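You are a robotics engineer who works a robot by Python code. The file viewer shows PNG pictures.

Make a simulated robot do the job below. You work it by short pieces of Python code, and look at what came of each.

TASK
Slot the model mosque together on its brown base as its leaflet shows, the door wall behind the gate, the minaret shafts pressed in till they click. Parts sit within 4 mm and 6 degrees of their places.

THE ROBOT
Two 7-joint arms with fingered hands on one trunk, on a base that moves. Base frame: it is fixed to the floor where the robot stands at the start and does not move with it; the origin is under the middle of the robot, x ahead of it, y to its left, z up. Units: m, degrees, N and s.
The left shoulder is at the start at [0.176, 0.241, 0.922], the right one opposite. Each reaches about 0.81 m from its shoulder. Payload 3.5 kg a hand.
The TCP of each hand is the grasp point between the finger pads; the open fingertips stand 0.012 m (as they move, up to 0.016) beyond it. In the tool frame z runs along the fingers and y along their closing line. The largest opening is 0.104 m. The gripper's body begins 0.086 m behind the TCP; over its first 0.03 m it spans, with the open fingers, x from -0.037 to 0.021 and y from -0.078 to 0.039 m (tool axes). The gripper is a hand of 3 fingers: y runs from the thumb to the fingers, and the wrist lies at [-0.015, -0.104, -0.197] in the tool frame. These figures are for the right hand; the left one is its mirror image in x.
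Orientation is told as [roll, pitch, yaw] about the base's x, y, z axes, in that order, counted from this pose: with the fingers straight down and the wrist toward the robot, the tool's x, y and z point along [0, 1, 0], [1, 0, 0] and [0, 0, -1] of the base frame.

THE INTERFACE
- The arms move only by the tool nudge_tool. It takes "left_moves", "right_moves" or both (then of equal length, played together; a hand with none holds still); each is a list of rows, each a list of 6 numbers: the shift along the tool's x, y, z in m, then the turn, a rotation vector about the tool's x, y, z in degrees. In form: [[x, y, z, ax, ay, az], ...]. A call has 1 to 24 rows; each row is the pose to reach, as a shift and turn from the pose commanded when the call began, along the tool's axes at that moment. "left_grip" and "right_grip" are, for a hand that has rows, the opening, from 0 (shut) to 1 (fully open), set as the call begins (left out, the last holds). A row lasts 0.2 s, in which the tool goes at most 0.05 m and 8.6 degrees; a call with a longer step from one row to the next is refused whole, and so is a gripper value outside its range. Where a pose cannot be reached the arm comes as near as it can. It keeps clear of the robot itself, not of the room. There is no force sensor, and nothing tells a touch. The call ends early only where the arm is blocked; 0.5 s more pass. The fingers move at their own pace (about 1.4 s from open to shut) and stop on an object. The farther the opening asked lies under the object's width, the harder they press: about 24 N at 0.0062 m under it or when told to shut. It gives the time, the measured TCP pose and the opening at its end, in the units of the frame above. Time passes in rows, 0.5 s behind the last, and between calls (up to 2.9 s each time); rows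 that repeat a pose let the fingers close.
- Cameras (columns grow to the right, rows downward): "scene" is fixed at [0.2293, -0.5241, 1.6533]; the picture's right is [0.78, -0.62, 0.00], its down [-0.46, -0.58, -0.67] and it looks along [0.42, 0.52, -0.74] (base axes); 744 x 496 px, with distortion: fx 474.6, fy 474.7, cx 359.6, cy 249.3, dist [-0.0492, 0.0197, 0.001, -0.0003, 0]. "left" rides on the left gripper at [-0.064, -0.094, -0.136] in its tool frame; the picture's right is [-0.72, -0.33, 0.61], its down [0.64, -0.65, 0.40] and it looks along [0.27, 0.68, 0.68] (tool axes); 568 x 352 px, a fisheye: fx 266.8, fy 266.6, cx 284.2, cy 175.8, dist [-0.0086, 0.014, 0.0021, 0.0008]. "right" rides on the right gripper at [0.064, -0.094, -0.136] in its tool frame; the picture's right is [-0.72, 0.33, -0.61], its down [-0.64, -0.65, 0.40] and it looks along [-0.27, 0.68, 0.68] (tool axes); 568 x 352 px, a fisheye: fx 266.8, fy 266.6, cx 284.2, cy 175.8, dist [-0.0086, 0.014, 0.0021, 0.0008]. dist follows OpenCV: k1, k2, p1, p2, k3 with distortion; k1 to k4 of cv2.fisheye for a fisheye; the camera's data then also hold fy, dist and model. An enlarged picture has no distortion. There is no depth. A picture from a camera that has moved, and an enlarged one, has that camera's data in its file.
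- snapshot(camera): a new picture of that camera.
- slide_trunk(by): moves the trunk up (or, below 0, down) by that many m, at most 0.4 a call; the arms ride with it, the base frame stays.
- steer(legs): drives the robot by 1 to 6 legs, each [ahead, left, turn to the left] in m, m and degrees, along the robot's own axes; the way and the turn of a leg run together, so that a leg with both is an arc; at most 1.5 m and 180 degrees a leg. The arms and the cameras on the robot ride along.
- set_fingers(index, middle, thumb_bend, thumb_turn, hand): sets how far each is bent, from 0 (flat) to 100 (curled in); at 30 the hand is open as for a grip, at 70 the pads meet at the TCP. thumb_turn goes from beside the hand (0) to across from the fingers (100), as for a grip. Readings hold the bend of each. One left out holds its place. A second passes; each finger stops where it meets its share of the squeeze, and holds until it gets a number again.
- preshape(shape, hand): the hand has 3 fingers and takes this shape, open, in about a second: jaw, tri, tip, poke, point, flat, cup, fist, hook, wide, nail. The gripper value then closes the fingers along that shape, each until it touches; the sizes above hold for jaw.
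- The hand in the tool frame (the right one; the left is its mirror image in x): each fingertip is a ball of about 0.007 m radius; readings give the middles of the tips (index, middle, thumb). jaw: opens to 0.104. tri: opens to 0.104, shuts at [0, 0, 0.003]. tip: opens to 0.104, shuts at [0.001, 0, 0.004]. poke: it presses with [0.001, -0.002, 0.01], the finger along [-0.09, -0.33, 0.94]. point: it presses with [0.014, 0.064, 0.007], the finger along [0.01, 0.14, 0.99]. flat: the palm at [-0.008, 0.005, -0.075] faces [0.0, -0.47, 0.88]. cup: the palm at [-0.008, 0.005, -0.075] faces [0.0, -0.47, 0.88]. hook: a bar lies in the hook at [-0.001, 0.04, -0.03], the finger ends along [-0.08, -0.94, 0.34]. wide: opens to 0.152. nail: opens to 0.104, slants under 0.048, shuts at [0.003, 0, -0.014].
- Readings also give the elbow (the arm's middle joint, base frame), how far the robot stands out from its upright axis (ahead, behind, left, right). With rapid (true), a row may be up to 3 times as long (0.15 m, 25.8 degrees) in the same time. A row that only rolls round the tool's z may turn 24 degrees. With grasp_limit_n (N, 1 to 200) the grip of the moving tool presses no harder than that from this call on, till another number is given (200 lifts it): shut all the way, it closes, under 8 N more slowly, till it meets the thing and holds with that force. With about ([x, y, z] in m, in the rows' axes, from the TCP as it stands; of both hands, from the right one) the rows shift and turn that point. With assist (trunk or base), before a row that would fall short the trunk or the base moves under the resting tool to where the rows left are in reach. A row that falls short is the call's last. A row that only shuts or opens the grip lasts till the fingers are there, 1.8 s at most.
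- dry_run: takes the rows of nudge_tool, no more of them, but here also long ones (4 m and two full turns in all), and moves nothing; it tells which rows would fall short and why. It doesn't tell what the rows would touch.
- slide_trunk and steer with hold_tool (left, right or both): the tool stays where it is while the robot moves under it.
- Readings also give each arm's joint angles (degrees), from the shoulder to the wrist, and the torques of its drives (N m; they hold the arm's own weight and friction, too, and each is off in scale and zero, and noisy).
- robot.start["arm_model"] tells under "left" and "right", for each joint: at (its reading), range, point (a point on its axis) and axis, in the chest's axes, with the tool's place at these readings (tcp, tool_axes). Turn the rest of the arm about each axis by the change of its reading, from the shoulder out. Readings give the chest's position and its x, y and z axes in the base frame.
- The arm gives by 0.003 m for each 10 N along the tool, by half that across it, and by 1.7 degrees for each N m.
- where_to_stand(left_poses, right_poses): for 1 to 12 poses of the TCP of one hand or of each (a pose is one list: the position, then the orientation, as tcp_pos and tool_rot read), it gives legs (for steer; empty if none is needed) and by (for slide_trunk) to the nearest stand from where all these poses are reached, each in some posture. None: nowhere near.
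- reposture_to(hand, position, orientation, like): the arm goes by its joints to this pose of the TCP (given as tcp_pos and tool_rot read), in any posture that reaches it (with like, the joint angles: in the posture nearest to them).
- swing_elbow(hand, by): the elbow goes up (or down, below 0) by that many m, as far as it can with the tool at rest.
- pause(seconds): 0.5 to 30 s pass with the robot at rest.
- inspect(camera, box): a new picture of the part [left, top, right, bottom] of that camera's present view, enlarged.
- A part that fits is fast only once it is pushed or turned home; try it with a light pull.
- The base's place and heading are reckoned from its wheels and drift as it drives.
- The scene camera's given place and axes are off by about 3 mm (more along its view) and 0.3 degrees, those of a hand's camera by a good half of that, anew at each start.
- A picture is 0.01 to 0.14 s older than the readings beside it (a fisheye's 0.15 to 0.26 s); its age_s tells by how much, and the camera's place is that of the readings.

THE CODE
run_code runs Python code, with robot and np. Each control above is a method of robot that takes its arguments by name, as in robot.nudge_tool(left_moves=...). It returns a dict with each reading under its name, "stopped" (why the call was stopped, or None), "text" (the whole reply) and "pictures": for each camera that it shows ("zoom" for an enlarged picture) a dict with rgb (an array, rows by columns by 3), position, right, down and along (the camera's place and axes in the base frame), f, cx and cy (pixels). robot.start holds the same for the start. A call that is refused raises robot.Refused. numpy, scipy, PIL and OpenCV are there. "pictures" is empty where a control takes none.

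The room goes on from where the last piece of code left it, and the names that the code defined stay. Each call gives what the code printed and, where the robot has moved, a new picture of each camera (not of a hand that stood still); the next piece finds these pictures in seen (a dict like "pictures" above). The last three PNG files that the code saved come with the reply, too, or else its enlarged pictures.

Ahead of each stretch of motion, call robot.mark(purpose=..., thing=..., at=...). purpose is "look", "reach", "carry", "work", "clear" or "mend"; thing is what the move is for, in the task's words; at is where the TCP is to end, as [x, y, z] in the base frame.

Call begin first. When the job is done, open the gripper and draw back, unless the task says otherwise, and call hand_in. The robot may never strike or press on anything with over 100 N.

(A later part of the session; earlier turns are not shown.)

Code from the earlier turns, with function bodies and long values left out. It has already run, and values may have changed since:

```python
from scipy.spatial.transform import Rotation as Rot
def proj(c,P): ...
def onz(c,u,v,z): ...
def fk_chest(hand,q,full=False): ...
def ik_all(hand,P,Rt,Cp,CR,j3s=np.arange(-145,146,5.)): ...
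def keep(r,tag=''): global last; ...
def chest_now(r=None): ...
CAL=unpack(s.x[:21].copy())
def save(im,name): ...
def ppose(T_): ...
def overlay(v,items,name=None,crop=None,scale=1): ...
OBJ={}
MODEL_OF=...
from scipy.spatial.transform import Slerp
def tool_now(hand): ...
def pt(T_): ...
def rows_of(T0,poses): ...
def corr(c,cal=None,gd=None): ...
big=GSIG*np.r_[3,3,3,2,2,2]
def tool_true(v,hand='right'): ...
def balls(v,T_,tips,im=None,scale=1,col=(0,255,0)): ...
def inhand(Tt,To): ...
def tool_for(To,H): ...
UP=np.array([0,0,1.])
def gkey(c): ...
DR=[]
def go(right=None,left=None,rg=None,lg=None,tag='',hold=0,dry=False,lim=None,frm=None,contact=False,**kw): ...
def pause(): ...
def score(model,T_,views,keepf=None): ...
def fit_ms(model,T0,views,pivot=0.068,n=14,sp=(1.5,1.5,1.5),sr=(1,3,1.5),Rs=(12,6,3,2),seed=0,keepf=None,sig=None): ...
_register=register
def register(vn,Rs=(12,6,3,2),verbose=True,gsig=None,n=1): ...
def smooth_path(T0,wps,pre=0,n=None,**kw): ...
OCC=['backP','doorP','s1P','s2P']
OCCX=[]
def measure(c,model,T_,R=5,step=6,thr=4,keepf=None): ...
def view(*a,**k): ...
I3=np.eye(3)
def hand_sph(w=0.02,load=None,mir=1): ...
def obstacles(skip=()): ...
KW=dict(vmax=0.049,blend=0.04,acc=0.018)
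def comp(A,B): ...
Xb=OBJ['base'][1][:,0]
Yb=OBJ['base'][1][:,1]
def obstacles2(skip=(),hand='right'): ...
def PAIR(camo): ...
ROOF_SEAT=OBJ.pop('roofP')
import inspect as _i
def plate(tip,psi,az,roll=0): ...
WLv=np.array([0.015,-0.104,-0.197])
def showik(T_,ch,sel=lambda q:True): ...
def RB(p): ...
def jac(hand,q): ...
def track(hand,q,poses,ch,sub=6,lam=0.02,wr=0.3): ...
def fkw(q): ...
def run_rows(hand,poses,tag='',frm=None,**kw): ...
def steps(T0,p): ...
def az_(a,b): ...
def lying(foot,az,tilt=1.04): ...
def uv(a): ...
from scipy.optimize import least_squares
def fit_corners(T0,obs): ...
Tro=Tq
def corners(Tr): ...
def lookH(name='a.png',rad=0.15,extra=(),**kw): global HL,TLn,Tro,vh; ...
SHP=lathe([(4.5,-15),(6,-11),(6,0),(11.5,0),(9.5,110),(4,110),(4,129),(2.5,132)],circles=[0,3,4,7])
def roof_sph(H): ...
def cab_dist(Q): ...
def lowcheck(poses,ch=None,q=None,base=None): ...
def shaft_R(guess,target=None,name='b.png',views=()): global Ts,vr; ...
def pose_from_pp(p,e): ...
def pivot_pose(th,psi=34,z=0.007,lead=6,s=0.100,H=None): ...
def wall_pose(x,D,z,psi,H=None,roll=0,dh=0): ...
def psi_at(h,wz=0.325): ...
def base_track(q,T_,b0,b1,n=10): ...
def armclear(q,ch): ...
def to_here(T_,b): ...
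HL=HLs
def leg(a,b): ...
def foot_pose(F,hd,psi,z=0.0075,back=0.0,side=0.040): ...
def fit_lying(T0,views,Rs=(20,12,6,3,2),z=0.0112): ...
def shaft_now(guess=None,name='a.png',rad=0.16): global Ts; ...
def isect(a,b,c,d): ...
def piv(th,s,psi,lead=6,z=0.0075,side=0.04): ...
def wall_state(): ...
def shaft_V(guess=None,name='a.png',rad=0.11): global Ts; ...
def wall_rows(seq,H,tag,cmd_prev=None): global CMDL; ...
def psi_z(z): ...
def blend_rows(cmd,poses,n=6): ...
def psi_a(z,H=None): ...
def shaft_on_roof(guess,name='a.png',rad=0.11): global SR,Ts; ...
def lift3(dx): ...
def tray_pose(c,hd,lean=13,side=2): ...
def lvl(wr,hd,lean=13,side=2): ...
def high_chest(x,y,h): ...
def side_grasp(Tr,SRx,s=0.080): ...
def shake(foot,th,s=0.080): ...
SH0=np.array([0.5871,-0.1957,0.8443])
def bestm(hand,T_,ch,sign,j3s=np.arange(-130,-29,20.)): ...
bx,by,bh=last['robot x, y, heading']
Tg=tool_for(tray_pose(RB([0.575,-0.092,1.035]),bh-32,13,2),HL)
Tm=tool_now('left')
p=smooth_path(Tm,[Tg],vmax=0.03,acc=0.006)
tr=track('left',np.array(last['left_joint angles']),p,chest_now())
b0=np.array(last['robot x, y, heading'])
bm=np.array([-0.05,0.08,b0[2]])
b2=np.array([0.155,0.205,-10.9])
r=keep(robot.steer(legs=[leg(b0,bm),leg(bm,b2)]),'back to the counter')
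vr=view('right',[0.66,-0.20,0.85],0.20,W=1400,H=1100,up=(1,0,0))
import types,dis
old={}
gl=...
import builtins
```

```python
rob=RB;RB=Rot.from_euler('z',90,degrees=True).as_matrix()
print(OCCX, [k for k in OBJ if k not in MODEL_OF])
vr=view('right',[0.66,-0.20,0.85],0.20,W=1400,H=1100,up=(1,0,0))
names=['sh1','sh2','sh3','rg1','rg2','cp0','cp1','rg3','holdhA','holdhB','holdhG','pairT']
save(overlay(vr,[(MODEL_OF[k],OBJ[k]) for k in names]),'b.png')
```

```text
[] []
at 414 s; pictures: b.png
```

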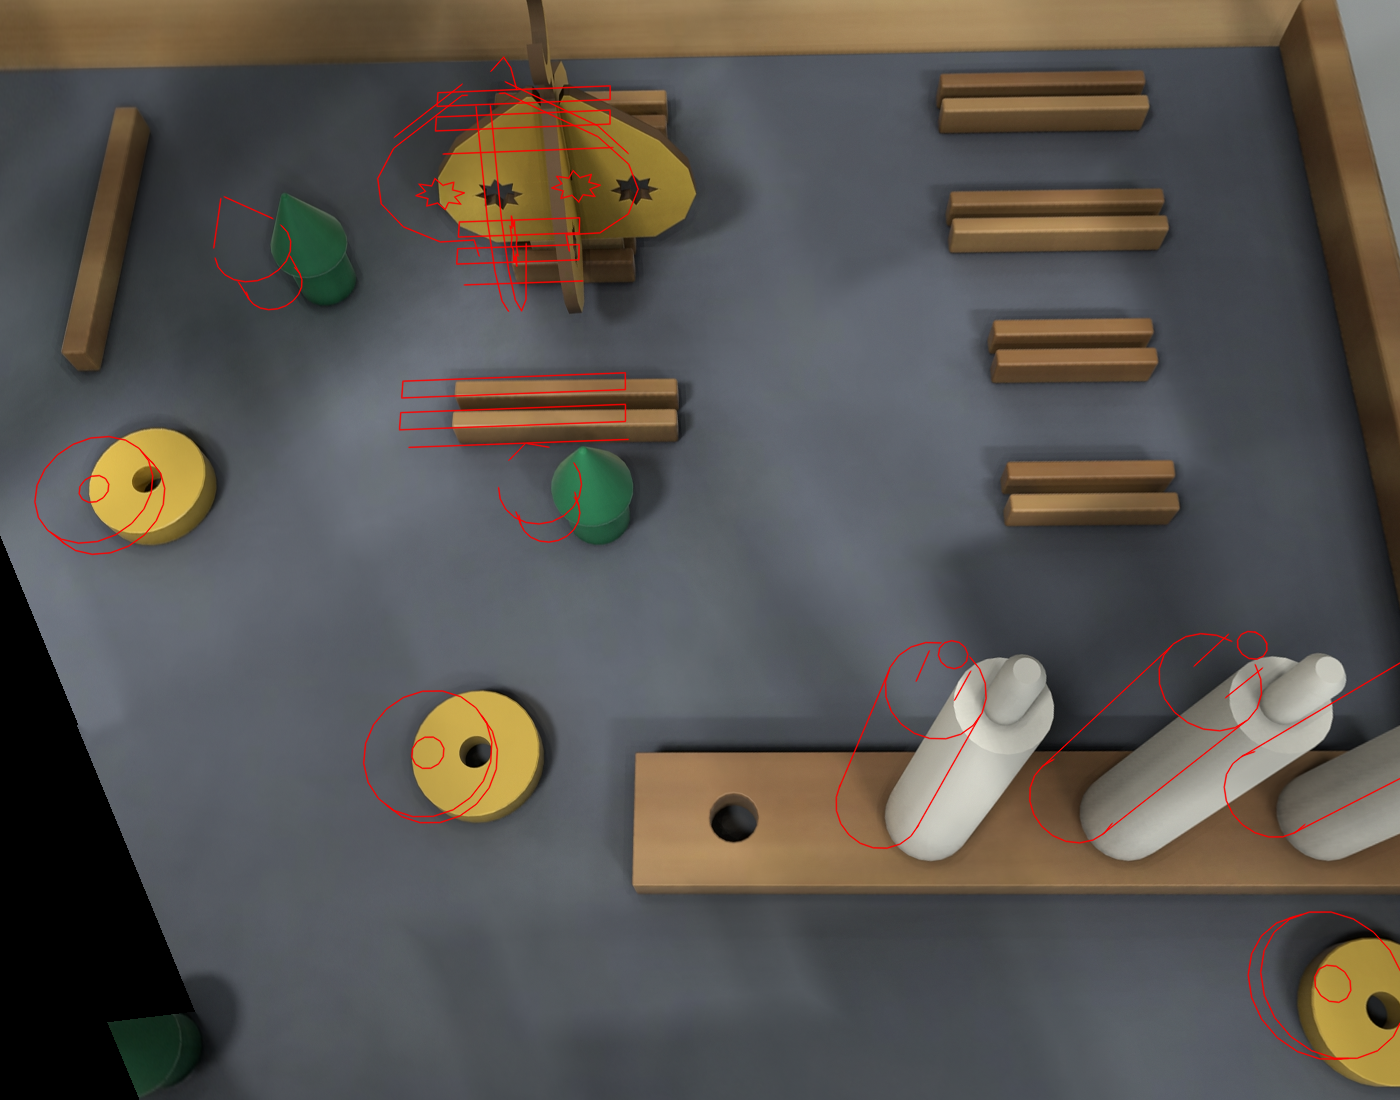

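```python
O_=np.array([0.19,0.24,0.0])
def xf(x,T_):
    Rf=Rot.from_rotvec([0,0,x[2]]).as_matrix();return Rf@(T_[0]-O_)+O_+[x[0],x[1],0],Rf@T_[1]
def fit_frame(x,vn,Rs=(10,6,3,2)):
    x=np.array(x,float)
    for R in Rs:
        M=[]
        for v,ns in vn:
            c_=corr(v)
            for n in ns:
                P,q,N=measure(c_,MODEL_OF[n],xf(x,OBJ[n]),R,step=8)
                if len(P): M.append((c_,n,P,q,N))
        def f(x):
            o=[]
            for c_,n,P,q,N in M:
                p_,Rm=xf(x,OBJ[n]);o.append(np.sum((proj(c_,p_+P@Rm.T)-q)*N,1))
            return np.concatenate(o)
        s=least_squares(f,x,x_scale=0.001,loss='cauchy',f_scale=max(0.8,R/3));x=s.x
    print('frame',np.round(x[:2]*1000,1),round(np.degrees(x[2]),2),len(s.fun),round(float(np.median(abs(s.fun))),2));return x
def reframe(x):
    global SH0,ROOF_SEAT,Xb,Yb
    for k in list(OBJ): OBJ[k]=xf(x,OBJ[k])
    SH0=xf(x,(SH0,I3))[0];ROOF_SEAT=xf(x,ROOF_SEAT);Xb,Yb=OBJ['base'][1][:,0],OBJ['base'][1][:,1]
    f=CAL['F0'];t=Rot.from_rotvec([0,0,x[2]]).as_matrix()[:2,:2]@f[:2]+x[:2];CAL['F0']=np.array([t[0],t[1],f[2]+x[2]])
cv=corr(vr);pts=[(OBJ['rg1'][0],onz(cv,146,479,0.8373)),(OBJ['rg2'][0],onz(cv,475,751,0.8373)),(OBJ['rg3'][0],onz(cv,1383,1010,0.8373)),(SH0,onz(cv,733,817,0.8443))]
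s=least_squares(lambda x:np.concatenate([(xf(x,(a,I3))[0]-b)[:2] for a,b in pts]),np.zeros(3));print(s.x,np.round(s.fun*1000,1))
x=fit_frame(s.x,[(vr,['rg1','rg2','rg3','cp0','cp1','holdhG','sh1','sh2'])])
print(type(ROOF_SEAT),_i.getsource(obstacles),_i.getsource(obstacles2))
reframe(x);OBJ.pop('roofH',None)
register([(vr,['rg1','rg2','rg3','cp0','cp1','holdhG','sh1','sh2'])],gsig=big)
print('hole 0',onz(corr(vr),733,817,0.8443),SH0)
save(overlay(vr,[(MODEL_OF[k],OBJ[k]) for k in names]),'b.png')
```

```text
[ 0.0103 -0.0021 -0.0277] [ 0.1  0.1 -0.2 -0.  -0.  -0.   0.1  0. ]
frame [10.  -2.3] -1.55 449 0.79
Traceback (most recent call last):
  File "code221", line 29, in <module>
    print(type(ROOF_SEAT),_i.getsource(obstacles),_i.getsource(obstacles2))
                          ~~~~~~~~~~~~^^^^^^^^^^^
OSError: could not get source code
at 414 s; pictures: none, as the robot has not moved
```

```python
print(type(ROOF_SEAT));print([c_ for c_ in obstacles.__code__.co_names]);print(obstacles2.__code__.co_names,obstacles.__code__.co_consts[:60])
reframe(x);OBJ.pop('roofH',None)
register([(vr,['rg1','rg2','rg3','cp0','cp1','holdhG','sh1','sh2'])],gsig=big)
print('hole 0',onz(corr(vr),733,817,0.8443),SH0)
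save(overlay(vr,[(MODEL_OF[k],OBJ[k]) for k in names]),'b.png')
```

```text
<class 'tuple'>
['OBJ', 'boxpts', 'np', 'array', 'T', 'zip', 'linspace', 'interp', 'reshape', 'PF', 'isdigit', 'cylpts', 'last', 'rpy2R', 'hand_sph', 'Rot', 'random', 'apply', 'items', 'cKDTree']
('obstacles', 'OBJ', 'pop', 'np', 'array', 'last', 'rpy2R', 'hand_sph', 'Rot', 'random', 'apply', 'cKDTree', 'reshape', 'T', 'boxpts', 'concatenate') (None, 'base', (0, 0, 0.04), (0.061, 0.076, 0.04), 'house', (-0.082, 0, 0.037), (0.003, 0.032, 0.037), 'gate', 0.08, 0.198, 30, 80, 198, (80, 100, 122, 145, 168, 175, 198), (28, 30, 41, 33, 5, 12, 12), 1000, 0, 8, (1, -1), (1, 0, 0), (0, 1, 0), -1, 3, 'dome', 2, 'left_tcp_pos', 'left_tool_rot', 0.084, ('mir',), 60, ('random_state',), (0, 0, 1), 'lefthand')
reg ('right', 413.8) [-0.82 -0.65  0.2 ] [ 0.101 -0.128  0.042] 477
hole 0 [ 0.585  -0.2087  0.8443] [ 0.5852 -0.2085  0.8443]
at 414 s; pictures: b.png
```

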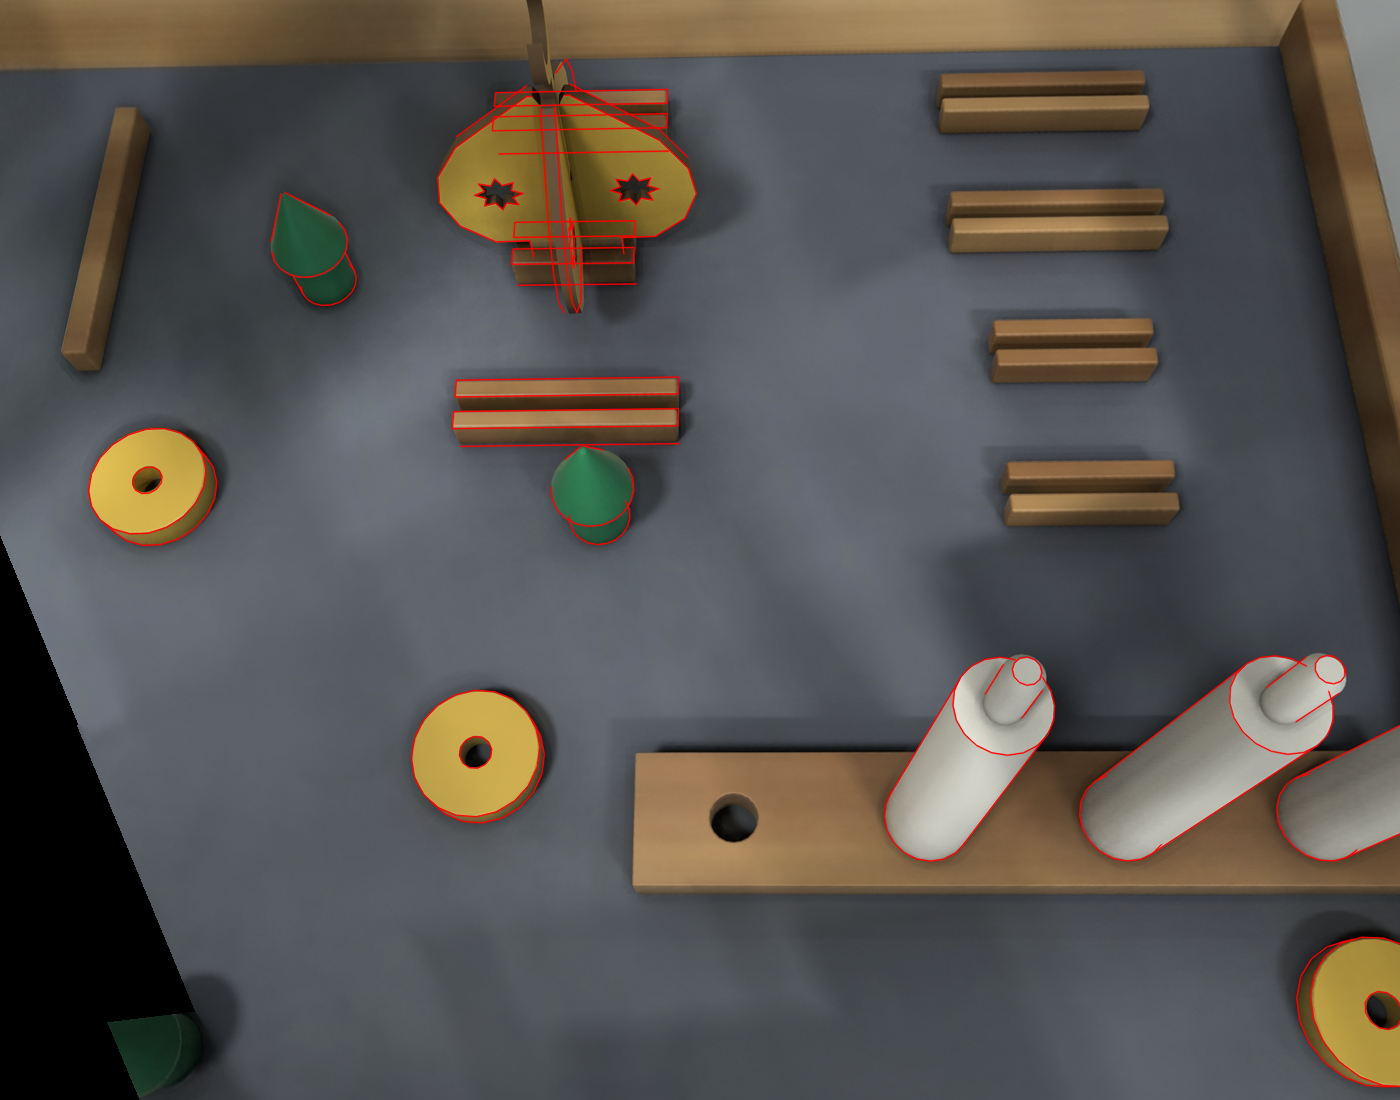

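```python
for sg in (90,-90):
    RB=Rot.from_euler('z',sg,degrees=True).as_matrix();print(sg,round(score(PAIR,OBJ['pairT'],[vr])))
RB=Rot.from_euler('z',90,degrees=True).as_matrix()
SG=0.084
G=side_grasp(Tro,SR,SG);print('grasp',pt(G));n_=Tro[1][:,2]
Tr0=tool_now('right');ch=chest_now();qr=np.array(last['right_joint angles'])
wps=[(np.array([0.68,-0.15,1.11]),Slerp([0,1],Rot.from_matrix([Tr0[1],G[1]]))(0.55).as_matrix()),(G[0]+n_*0.06,G[1]),(G[0]+n_*0.026,G[1])]
p=smooth_path(Tr0,wps,**KW);tr=track('right',qr,p,ch);print(len(p),np.round(tr[-1][0]));print(robot.dry_run(right_moves=rows_of(Tr0,p))['text'][:200])
q=track('right',tr[-1][0],[G],ch)[-1][0];print('at grasp',np.round(q))
for th in (-5,-15):
    Hs=shake(SH0+UP*0.03,th,SG)
    w2=[(G[0]+n_*0.03,G[1]),(G[0]+np.array([-0.04,-0.10,0.04]),Slerp([0,1],Rot.from_matrix([G[1],Hs[1]]))(0.35).as_matrix()),(Hs[0]+np.array([-0.01,0.03,0.07]),Hs[1]),Hs,shake(SH0,th,SG)]
    p2=smooth_path(G,w2,vmax=0.035,wmax=7,blend=0.03);tr2=track('right',q,p2,ch);print(th,len(p2),[np.round(t[0]).astype(int).tolist() for t in tr2[2::3]],round(max(t[1] for t in tr2),4))
    print(robot.dry_run(right_moves=rows_of(Tr0,p[3::4]+[G]+p2[1::2]+[p2[-1]]))['text'][:300])
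```

```text
90 145
-90 145
grasp (array([ 762.4,   10.1, 1052.6]), array([ -1.8 , -11.01, -44.61]))
11 [  94.    6.  -78.   72. -145.  104.  -93.]
every row is in reach
right fingertips at the last pose, as now bent (base frame): [[0.789, -0.008, 1.082], [0.777, -0.02, 1.083], [0.733, 0.04, 1.069]]
at grasp [  92.    6.  -79.   72. -147.  102.  -92.]
-5 20 [[92, 13, -76, 84, -148, 105, -86], [85, 31, -73, 105, -158, 102, -68], [84, 45, -84, 123, -164, 99, -40], [113, 42, -136, 132, -164, 103, 16], [112, 29, -147, 133, -164, 115, 58], [99, 27, -147, 119, -164, 115, 72]] 0.0812
right hand would fall short: row 10, 11, 12, 13, 14 (row 10: joint 3, 5 at its end (1 is at the shoulder); short by 0.042 m and 14.0 degrees; another posture of the arm reaches the last pose; with assist the robot looks for a place from which the rows are in reach)
right fingertips at the last pose,
-15 21 [[92, 12, -77, 83, -148, 106, -86], [86, 28, -75, 103, -159, 105, -68], [87, 40, -87, 118, -164, 105, -40], [105, 39, -123, 128, -164, 110, 6], [109, 29, -145, 129, -163, 115, 48], [100, 25, -147, 121, -163, 115, 70], [90, 24, -147, 108, -164, 115, 71]] 0.0868
right hand would fall short: row 11, 12, 13, 14 (row 11: joint 3, 6 at its end (1 is at the shoulder); short by 0.037 m and 13.0 degrees; another posture of the arm reaches the last pose; with assist the robot looks for a place from which the rows are in reach)
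right fingertips at the last pose, as
at 414 s; pictures: scene
```

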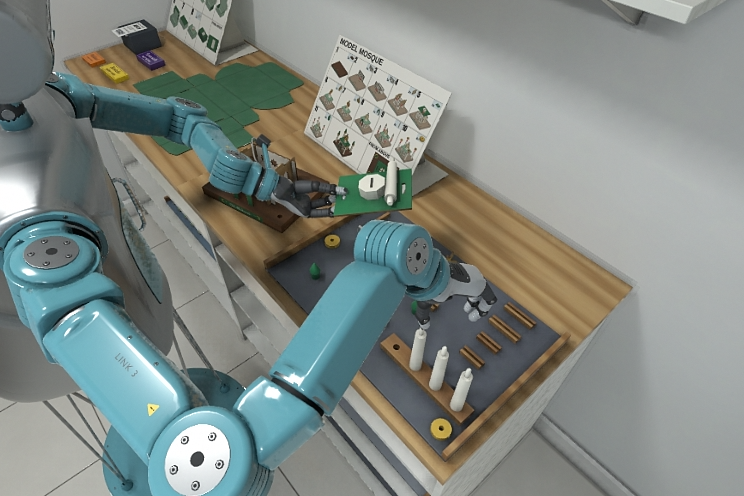

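```python
def fkR(q,ch=ch): P,R=fk_chest('right',q);return ch[0]+ch[1]@P,ch[1]@R
HS=inhand(G,comp(Tro,lying([SR[0],SR[1],0.0115],SR[2])));print('shaft in hand',ppose(HS))
SHs=np.array([np.r_[HS[0]+HS[1][:,2]*s_,r_] for s_,r_ in [(-0.012,.006),(0.01,.012),(0.04,.011),(0.07,.011),(0.1,.01),(0.128,.005)]])
SRr=np.concatenate([hand_sph(0.018),SHs]);Ob=obstacles()
Tl=tool_now('left');SLl=np.concatenate([hand_sph(0.005,None,-1),roof_sph(HL)]);QL=Tl[0]+SLl[:,:3]@Tl[1].T
def clr(poses):
    o={}
    for P,R in poses:
        Q=P+SRr[:,:3]@R.T
        for k,t in Ob.items():
            if k=='lefthand': continue
            o[k]=min(o.get(k,9),(t.query(Q)[0]-SRr[:,3]).min())
        o['L']=min(o.get('L',9),(np.linalg.norm(Q[:,None]-QL[None],axis=2)-SRr[:,3][:,None]-SLl[:,3][None]).min())
    return o
qg=q.copy();G1_=(G[0]+n_*0.045,G[1]);q1=track('right',qg,[G1_],ch)[-1][0]
Hs=shake(SH0+UP*0.035,-8,SG);sol=[x for x in ik_all('right',Hs[0],Hs[1],*ch,j3s=np.array([-90.,-70,-50,-30])) if x[0][5]<0]
for x in sol: print(np.round(x[0]),round(x[1]))
cands=[]
for W_ in ([0.42,-0.18,1.14],[0.45,-0.22,1.16],[0.40,-0.25,1.12],[0.45,-0.28,1.18],[0.38,-0.30,1.15]):
  for j3 in (-80,-60,-40):
    Rd=G[1];s0=ik_all('right',np.array(W_)-Rd@(WLv*[-1,1,1]),Rd,*ch,j3s=np.array([float(j3)]))
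    if not s0: continue
    for j5,j7 in ((-130,-85),(-100,-110),(-70,-140),(-100,-80),(-70,-110)):
        qa=s0[0][0].copy();qa[4:]=[j5-8,20,j7+5];qb=qa.copy();qb[4:]=[j5+4,-22,j7-3]
        pa=[fkR(q1+(qa-q1)*t) for t in np.linspace(0,1,9)[1:]]+[fkR(qa+(qb-qa)*t) for t in np.linspace(0,1,5)[1:]]
        pb=smooth_path(pa[-1],[(Hs[0]+np.array([0,0.03,0.06]),Hs[1]),Hs],n=8)
        al=[G1_]+pa+pb;ang=sum(np.degrees(Rot.from_matrix(a[1].T@b[1]).magnitude()) for a,b in zip(al,al[1:]));ln=sum(np.linalg.norm(a[0]-b[0]) for a,b in zip(al,al[1:]))
        o=clr(pa[1:]+pb[:-2]);cands.append((min(o.values()),min(o,key=o.get),ang,ln,W_,j3,j5,j7,pa,pb))
good=[c_ for c_ in cands if c_[0]>0.02];good.sort(key=lambda c_:c_[3]+c_[2]/300);print(len(good),len(cands))
for c_ in good[:12]:
    tr=track('right',q1,c_[8]+c_[9],ch);print(round(c_[0],3),c_[1],round(c_[2]),round(c_[3],2),c_[4:8],np.round(tr[7][0]).astype(int),np.round(tr[-1][0]).astype(int),round(max(t[1] for t in tr),3))
```

```text
solution.py:74: UserWarning: Gimbal lock detected. Setting third angle to zero since it is not possible to uniquely determine all angles.
shaft in hand (array([-85.6,  -0.5,   3.5]), array([-0., 90.,  0.]))
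[  48.   55.  -90.  117.  -40. -103. -159.] 12
[  32.   53.  -70.  117.  -47.  -96. -167.] 5
1 75
0.023 L 175 0.77 ([0.45, -0.28, 1.18], -80, -130, -85) [  62   81  -58  112 -134   22  -87] [  49   55  -91  117  -40 -103 -159] 0.003
at 414 s; pictures: none, as the robot has not moved
```

```python
robot.mark(purpose='mend',thing='fallen minaret shaft',at=[float(x) for x in G[0]])
r=go(right=wps,frm=Tr0,rg=0.32,lim=8,tag='over the shaft on the roof',**KW)
def lookRS(rad=0.10):
    """roof and shaft as the right camera sees them; everything in the right hand's kinematic frame"""
    global vr,TrR,SRR,TtR,TsR
    vr=view('right',comp(Tro,lying([SR[0],SR[1],0.0115],SR[2]))[0]+Tro[1][:,0]*0.05,rad,W=1300,H=1100,up=UP);vr['occ']=False;TtR=tool_true(vr)
    TrR=fit_ms('roof',Tro,[vr],pivot=0.0,n=10,sp=(2,2,2),sr=(1,1,1),Rs=(24,12,6,3,2));c_=corr(vr);mk=lambda x:comp(TrR,lying([x[0],x[1],0.0115],x[2]));x=SR.copy()
    for R in (12,6,3,2):
        P,q_,N=measure(c_,SHP,mk(x),R,keepf=None,thr=4);x0=x.copy()
        def f(x):
            p_,Rm=mk(x);return np.r_[np.sum((proj(c_,p_+P@Rm.T)-q_)*N,1),(x-x0)*np.array([100,100,0.1])]
        x=least_squares(f,x,x_scale=[.001,.001,1],loss='cauchy',f_scale=max(0.6,R/4)).x
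    SRR=x;TsR=mk(x);print('right cam: roof vs left est',np.round((TrR[0]-Tro[0])*1000,1),'shaft on roof',np.round(x*[1000,1000,1],1),round(score(SHP,TsR,[vr])))
    tips=np.array(last['right_fingertips'])
    for t in tips: w_=TtR[0]+TtR[1]@t;print(' tip on roof',np.round(TrR[1].T@(w_-TrR[0])*1000,1))
    save(balls(vr,TtR,tips,overlay(vr,[('roof',TrR),(SHP,TsR,(255,0,255))])),'b.png')
if r is not None:
    pause();shaft_on_roof(SR);lookRS()
```

```text
right t 416.4 rows 11 at [ 761.    10.3 1081.5] [ -1.76 -11.12 -44.62] err [ 1.8 -3.5  3.3] [-0.05 -0.11  0.  ] w 0.0337 q [102.4, 6.7, -89.9, 72.3, -133.0, 99.2, -87.2] tq [15.4, 0.43, 4.99, 0.13, -0.74, -0.04, 0.15]
roof score 400 in hand [ 6.97 -5.08 63.44] [-90.91  -2.69 178.28] tips [[-0.0055, 0.0024, 0.0035], [0.0111, 0.0031, 0.003], [-0.0015, -0.0064, 0.0027]] corners [[804.0, -8.9, 1039.8], [717.6, -95.1, 1042.6]]
shaft score 184 foot on roof [-41.3 -35.9] skew -0.5 com [  9.7 -36.3] | lean back 10.9 left side up -1.3
scores [418, 418, 418, 418, 418, 418] [ 707.55    1.06 1033.64] [-11.12   1.59  45.07]
right cam: roof vs left est [ 0.4 -0.5  0.8] shaft on roof [-41.3 -36.2  -0.8] 183
 tip on roof [ 49.4 -63.   37.9]
 tip on roof [ 31.9 -64.4  37.7]
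 tip on roof [ 43.2 -15.4  39.5]
at 417 s; pictures: scene, right, a.png, b.png
```

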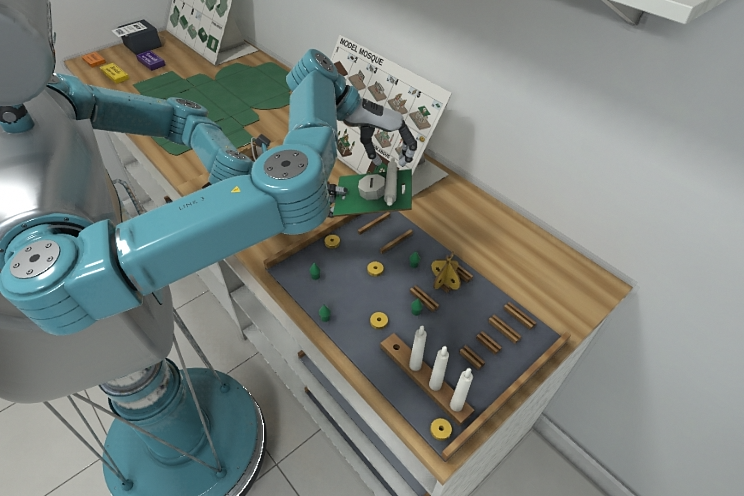

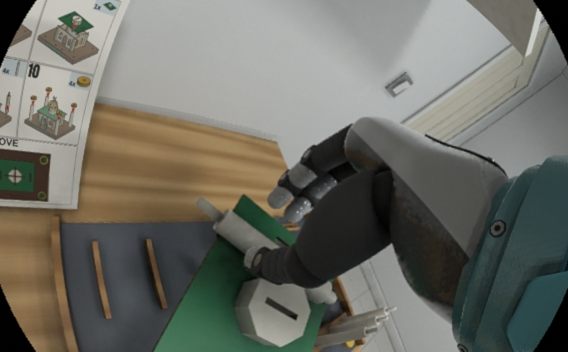

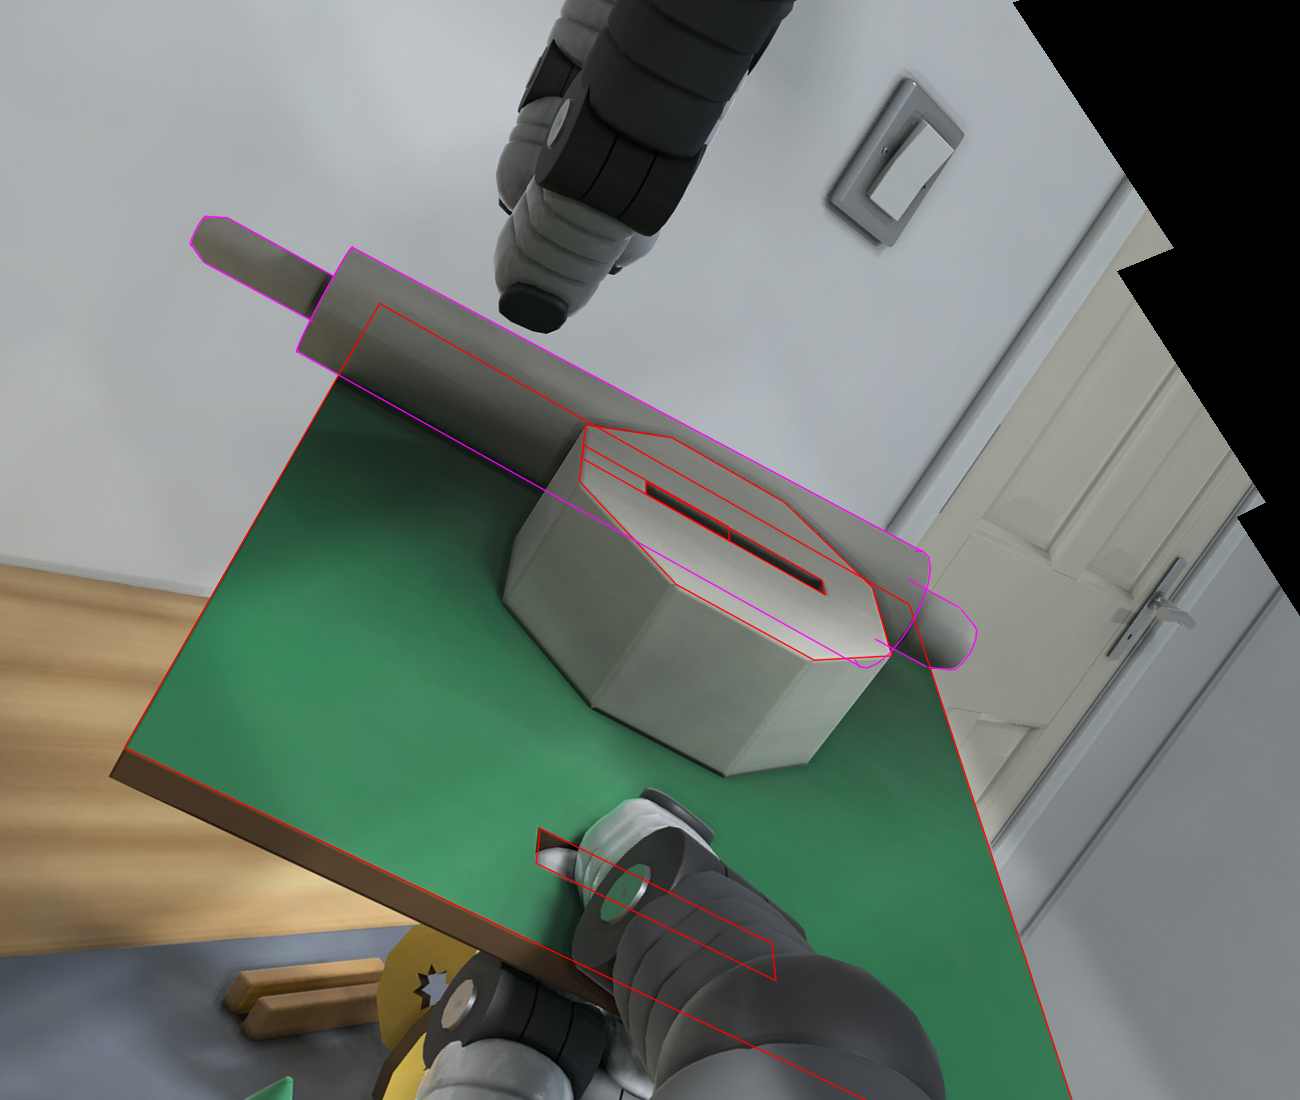

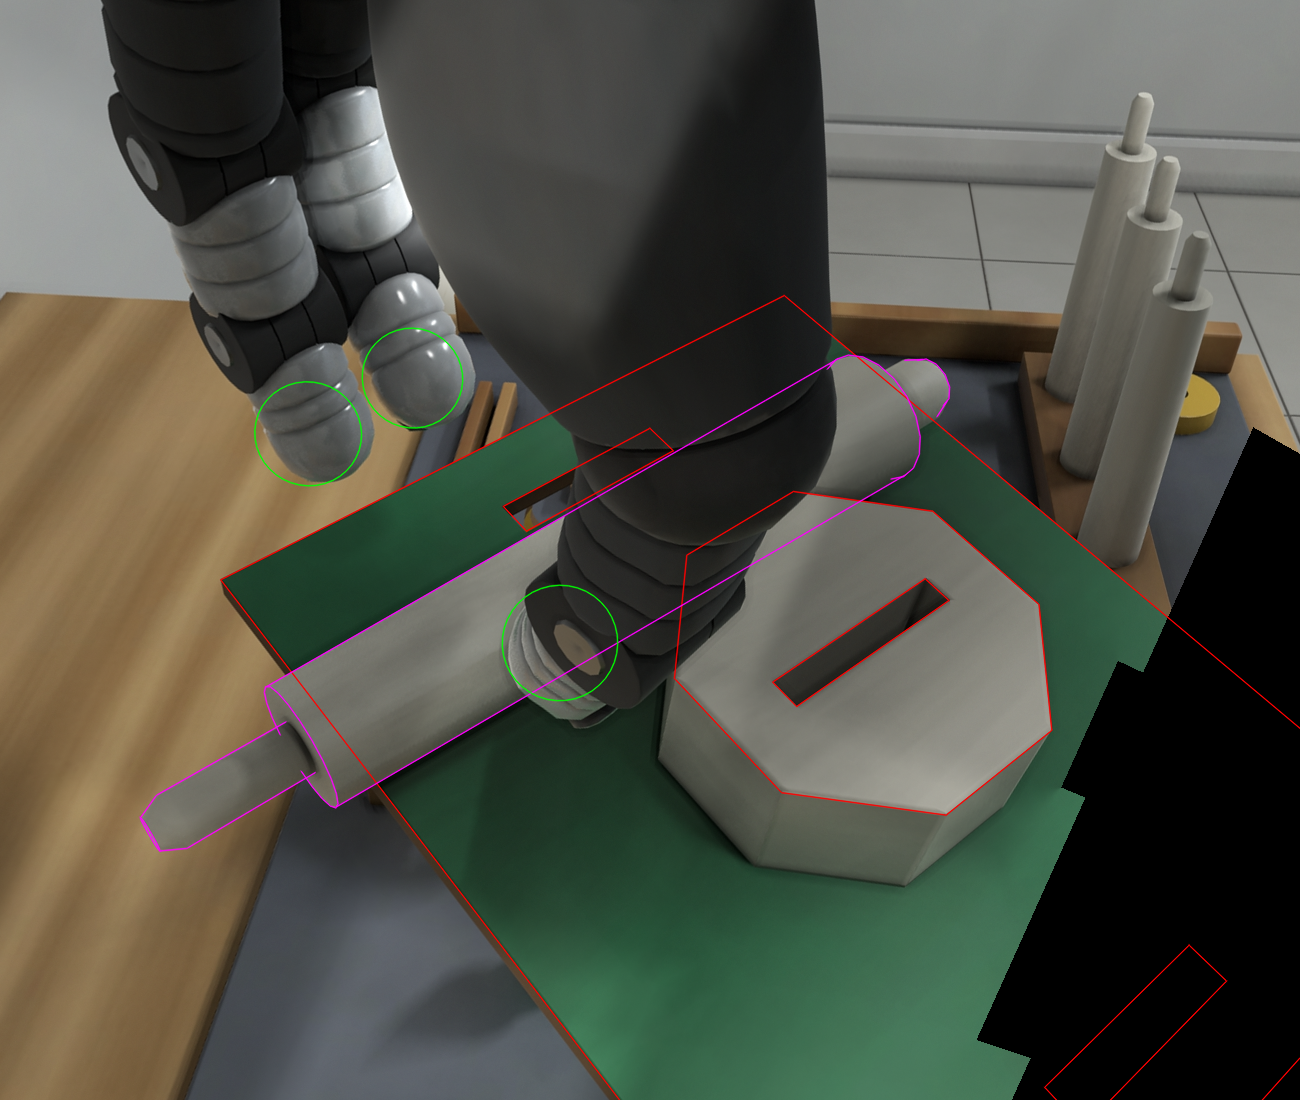

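```python
G=side_grasp(TrR,SRR,SG);n_=TrR[1][:,2]
r=go(right=[(G[0]+n_*0.014,G[1]),(G[0]+n_*0.0003,G[1],0.003)],frm=TtR,tag='down to the shaft',vmax=0.008,acc=0.004,blend=0.005)
if r is not None:
    pause();shaft_on_roof(SR);lookRS()
```

```text
right t 418.9 rows 8 at [ 763.1   10.8 1053.4] [ -2.44 -11.08 -45.51] err [-0.6  2.2  0.2] [ 0.09 -0.01 -0.1 ] w 0.0337 q [99.8, 5.5, -91.9, 70.4, -134.3, 97.9, -85.4] tq [15.52, 0.73, 4.54, 0.41, -0.76, 0.1, 0.2]
roof score 409 in hand [ 7.01 -5.09 63.36] [-91.    -2.58 178.73] tips [[-0.0055, 0.0024, 0.0035], [0.0111, 0.0031, 0.003], [-0.0008, -0.0069, 0.0026]] corners [[803.9, -8.6, 1040.4], [717.8, -95.0, 1042.3]]
shaft score 167 foot on roof [-41.3 -35.9] skew -0.5 com [  9.7 -36.3] | lean back 10.9 left side up -0.9
scores [329, 329, 329, 329, 329, 329] [ 707.56    1.54 1034.69] [-11.04   1.07  45.3 ]
right cam: roof vs left est [0.5 0.  1.9] shaft on roof [-41.3 -36.2  -0.6] 177
 tip on roof [ 51.4 -59.2   8.2]
 tip on roof [ 33.8 -60.2   8.5]
 tip on roof [ 46.  -11.4   9.9]
at 419 s; pictures: scene, right, a.png, b.png
```

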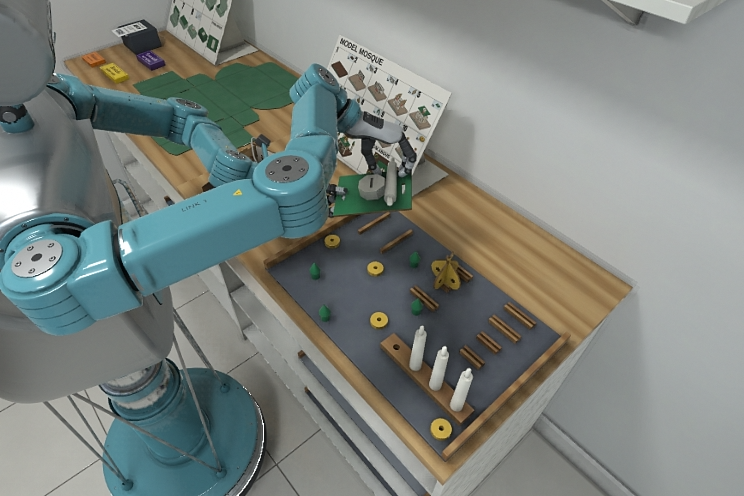

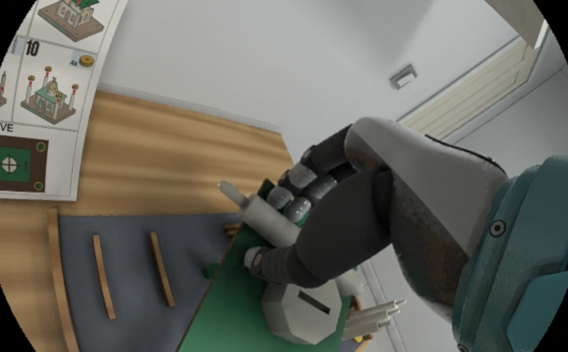

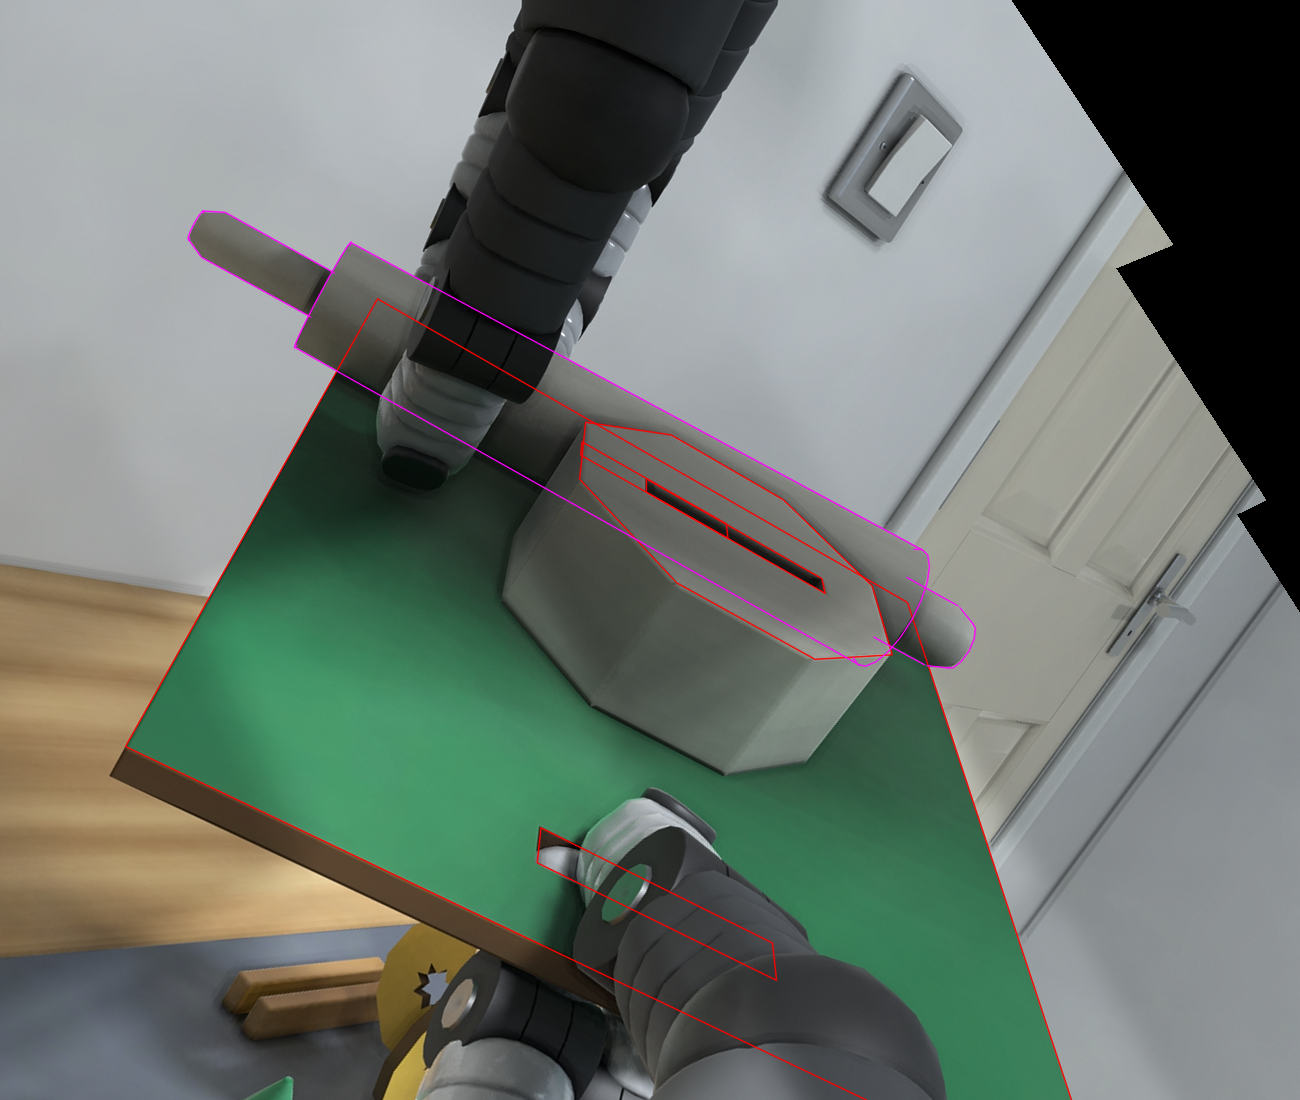

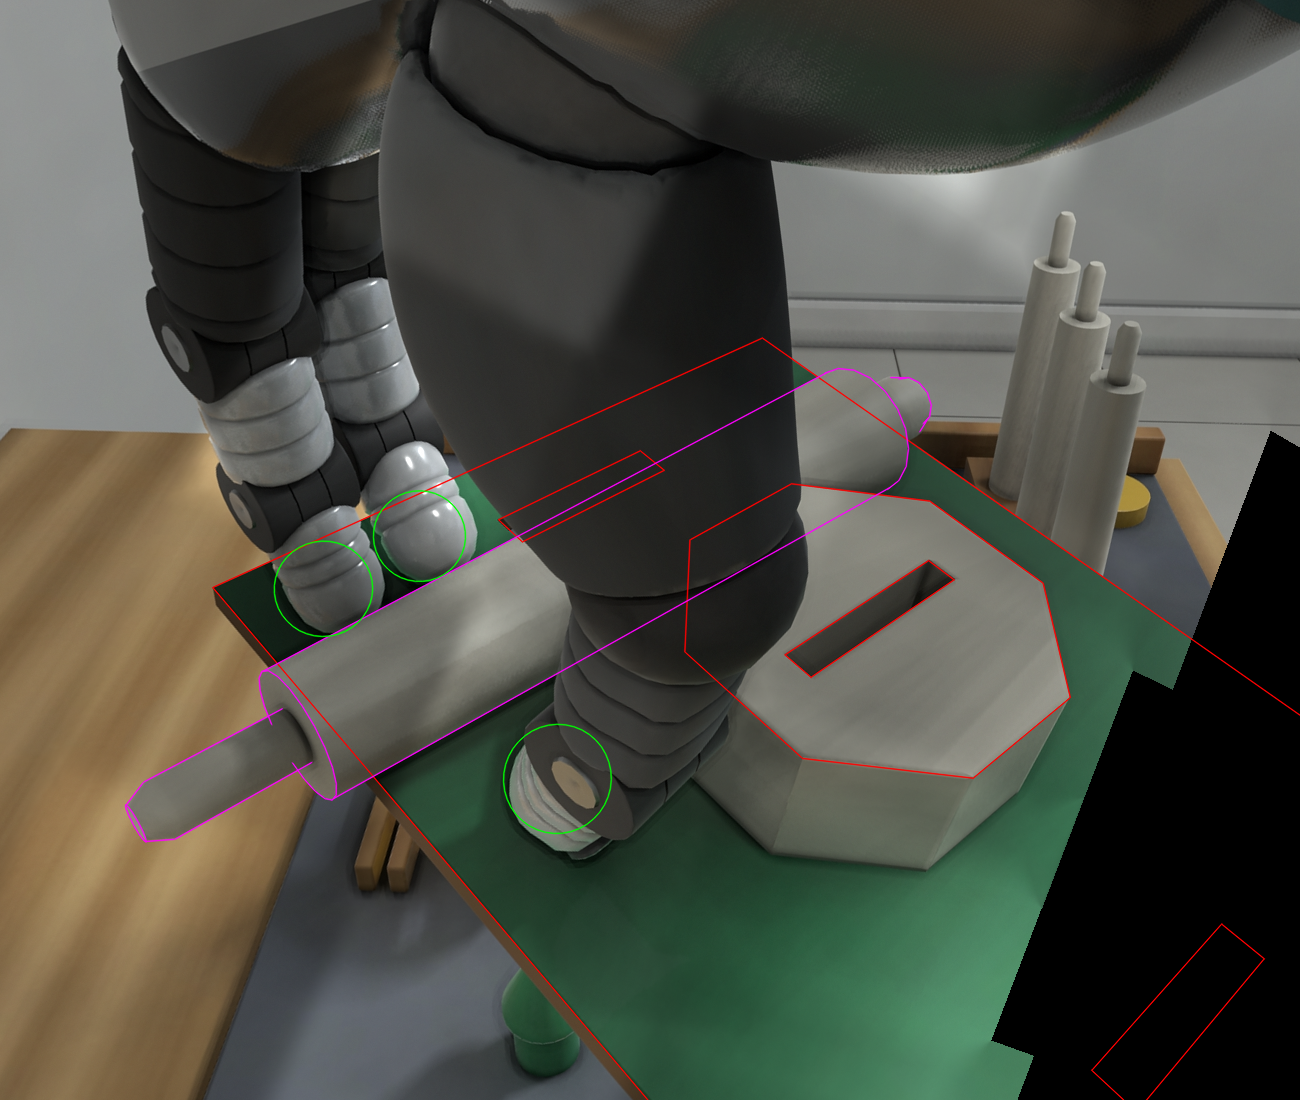

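```python
r=go(right=[(TtR[0]-TrR[1][:,1]*0.0012,TtR[1])],frm=TtR,rg=0.15,lim=8,tag='close on the shaft',vmax=0.002,acc=0.004,hold=4)
print(last['right_fingertips'],last['right_bend'])
keep(robot.pause(seconds=1.5),'pause');print(last['right_fingertips'],last['right_bend'],last['right_width'])
shaft_on_roof(SR);lookRS()
```

```text
right t 420.5 rows 1 at [ 763.2    9.7 1051.3] [ -2.42 -11.17 -45.56] err [-0.7 -0.2 -2. ] [-0.06 -0.09 -0.03] w 0.0206 q [99.8, 5.5, -91.9, 70.2, -134.3, 97.8, -85.5] tq [15.86, 0.23, 4.67, 0.21, -0.73, 0.06, 0.16]
[[0.0058, 0.0147, 0.0024], [-0.0109, 0.0154, 0.0029], [0.0004, -0.016, 0.0019]] [65.0, 63.0, 62.0, 100.0]
[[0.0051, 0.0144, 0.0044], [-0.0109, 0.0154, 0.0029], [0.0004, -0.016, 0.0019]] [65.0, 64.0, 62.0, 100.0] 0.0194
roof score 400 in hand [ 6.94 -5.47 63.15] [-91.3   -2.52 178.96] tips [[-0.0055, 0.0024, 0.0035], [0.0111, 0.0031, 0.003], [-0.0008, -0.0069, 0.0026]] corners [[803.6, -8.2, 1041.4], [717.7, -94.8, 1042.8]]
shaft score 170 foot on roof [-40.8 -38.4] skew 2.5 com [ 10.1 -36.2] | lean back 11.3 left side up -0.7
scores [332, 332, 332, 332, 332, 332] [ 706.94    1.34 1033.16] [-11.52   0.89  45.32]
right cam: roof vs left est [ 0.1 -0.4 -0. ] shaft on roof [-40.9 -38.2   2.1] 167
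 tip on roof [ 49.9 -51.6   7.1]
 tip on roof [ 34.  -52.3   9. ]
 tip on roof [ 45.9 -21.1   9.9]
at 422 s; pictures: scene, right, a.png, b.png
```

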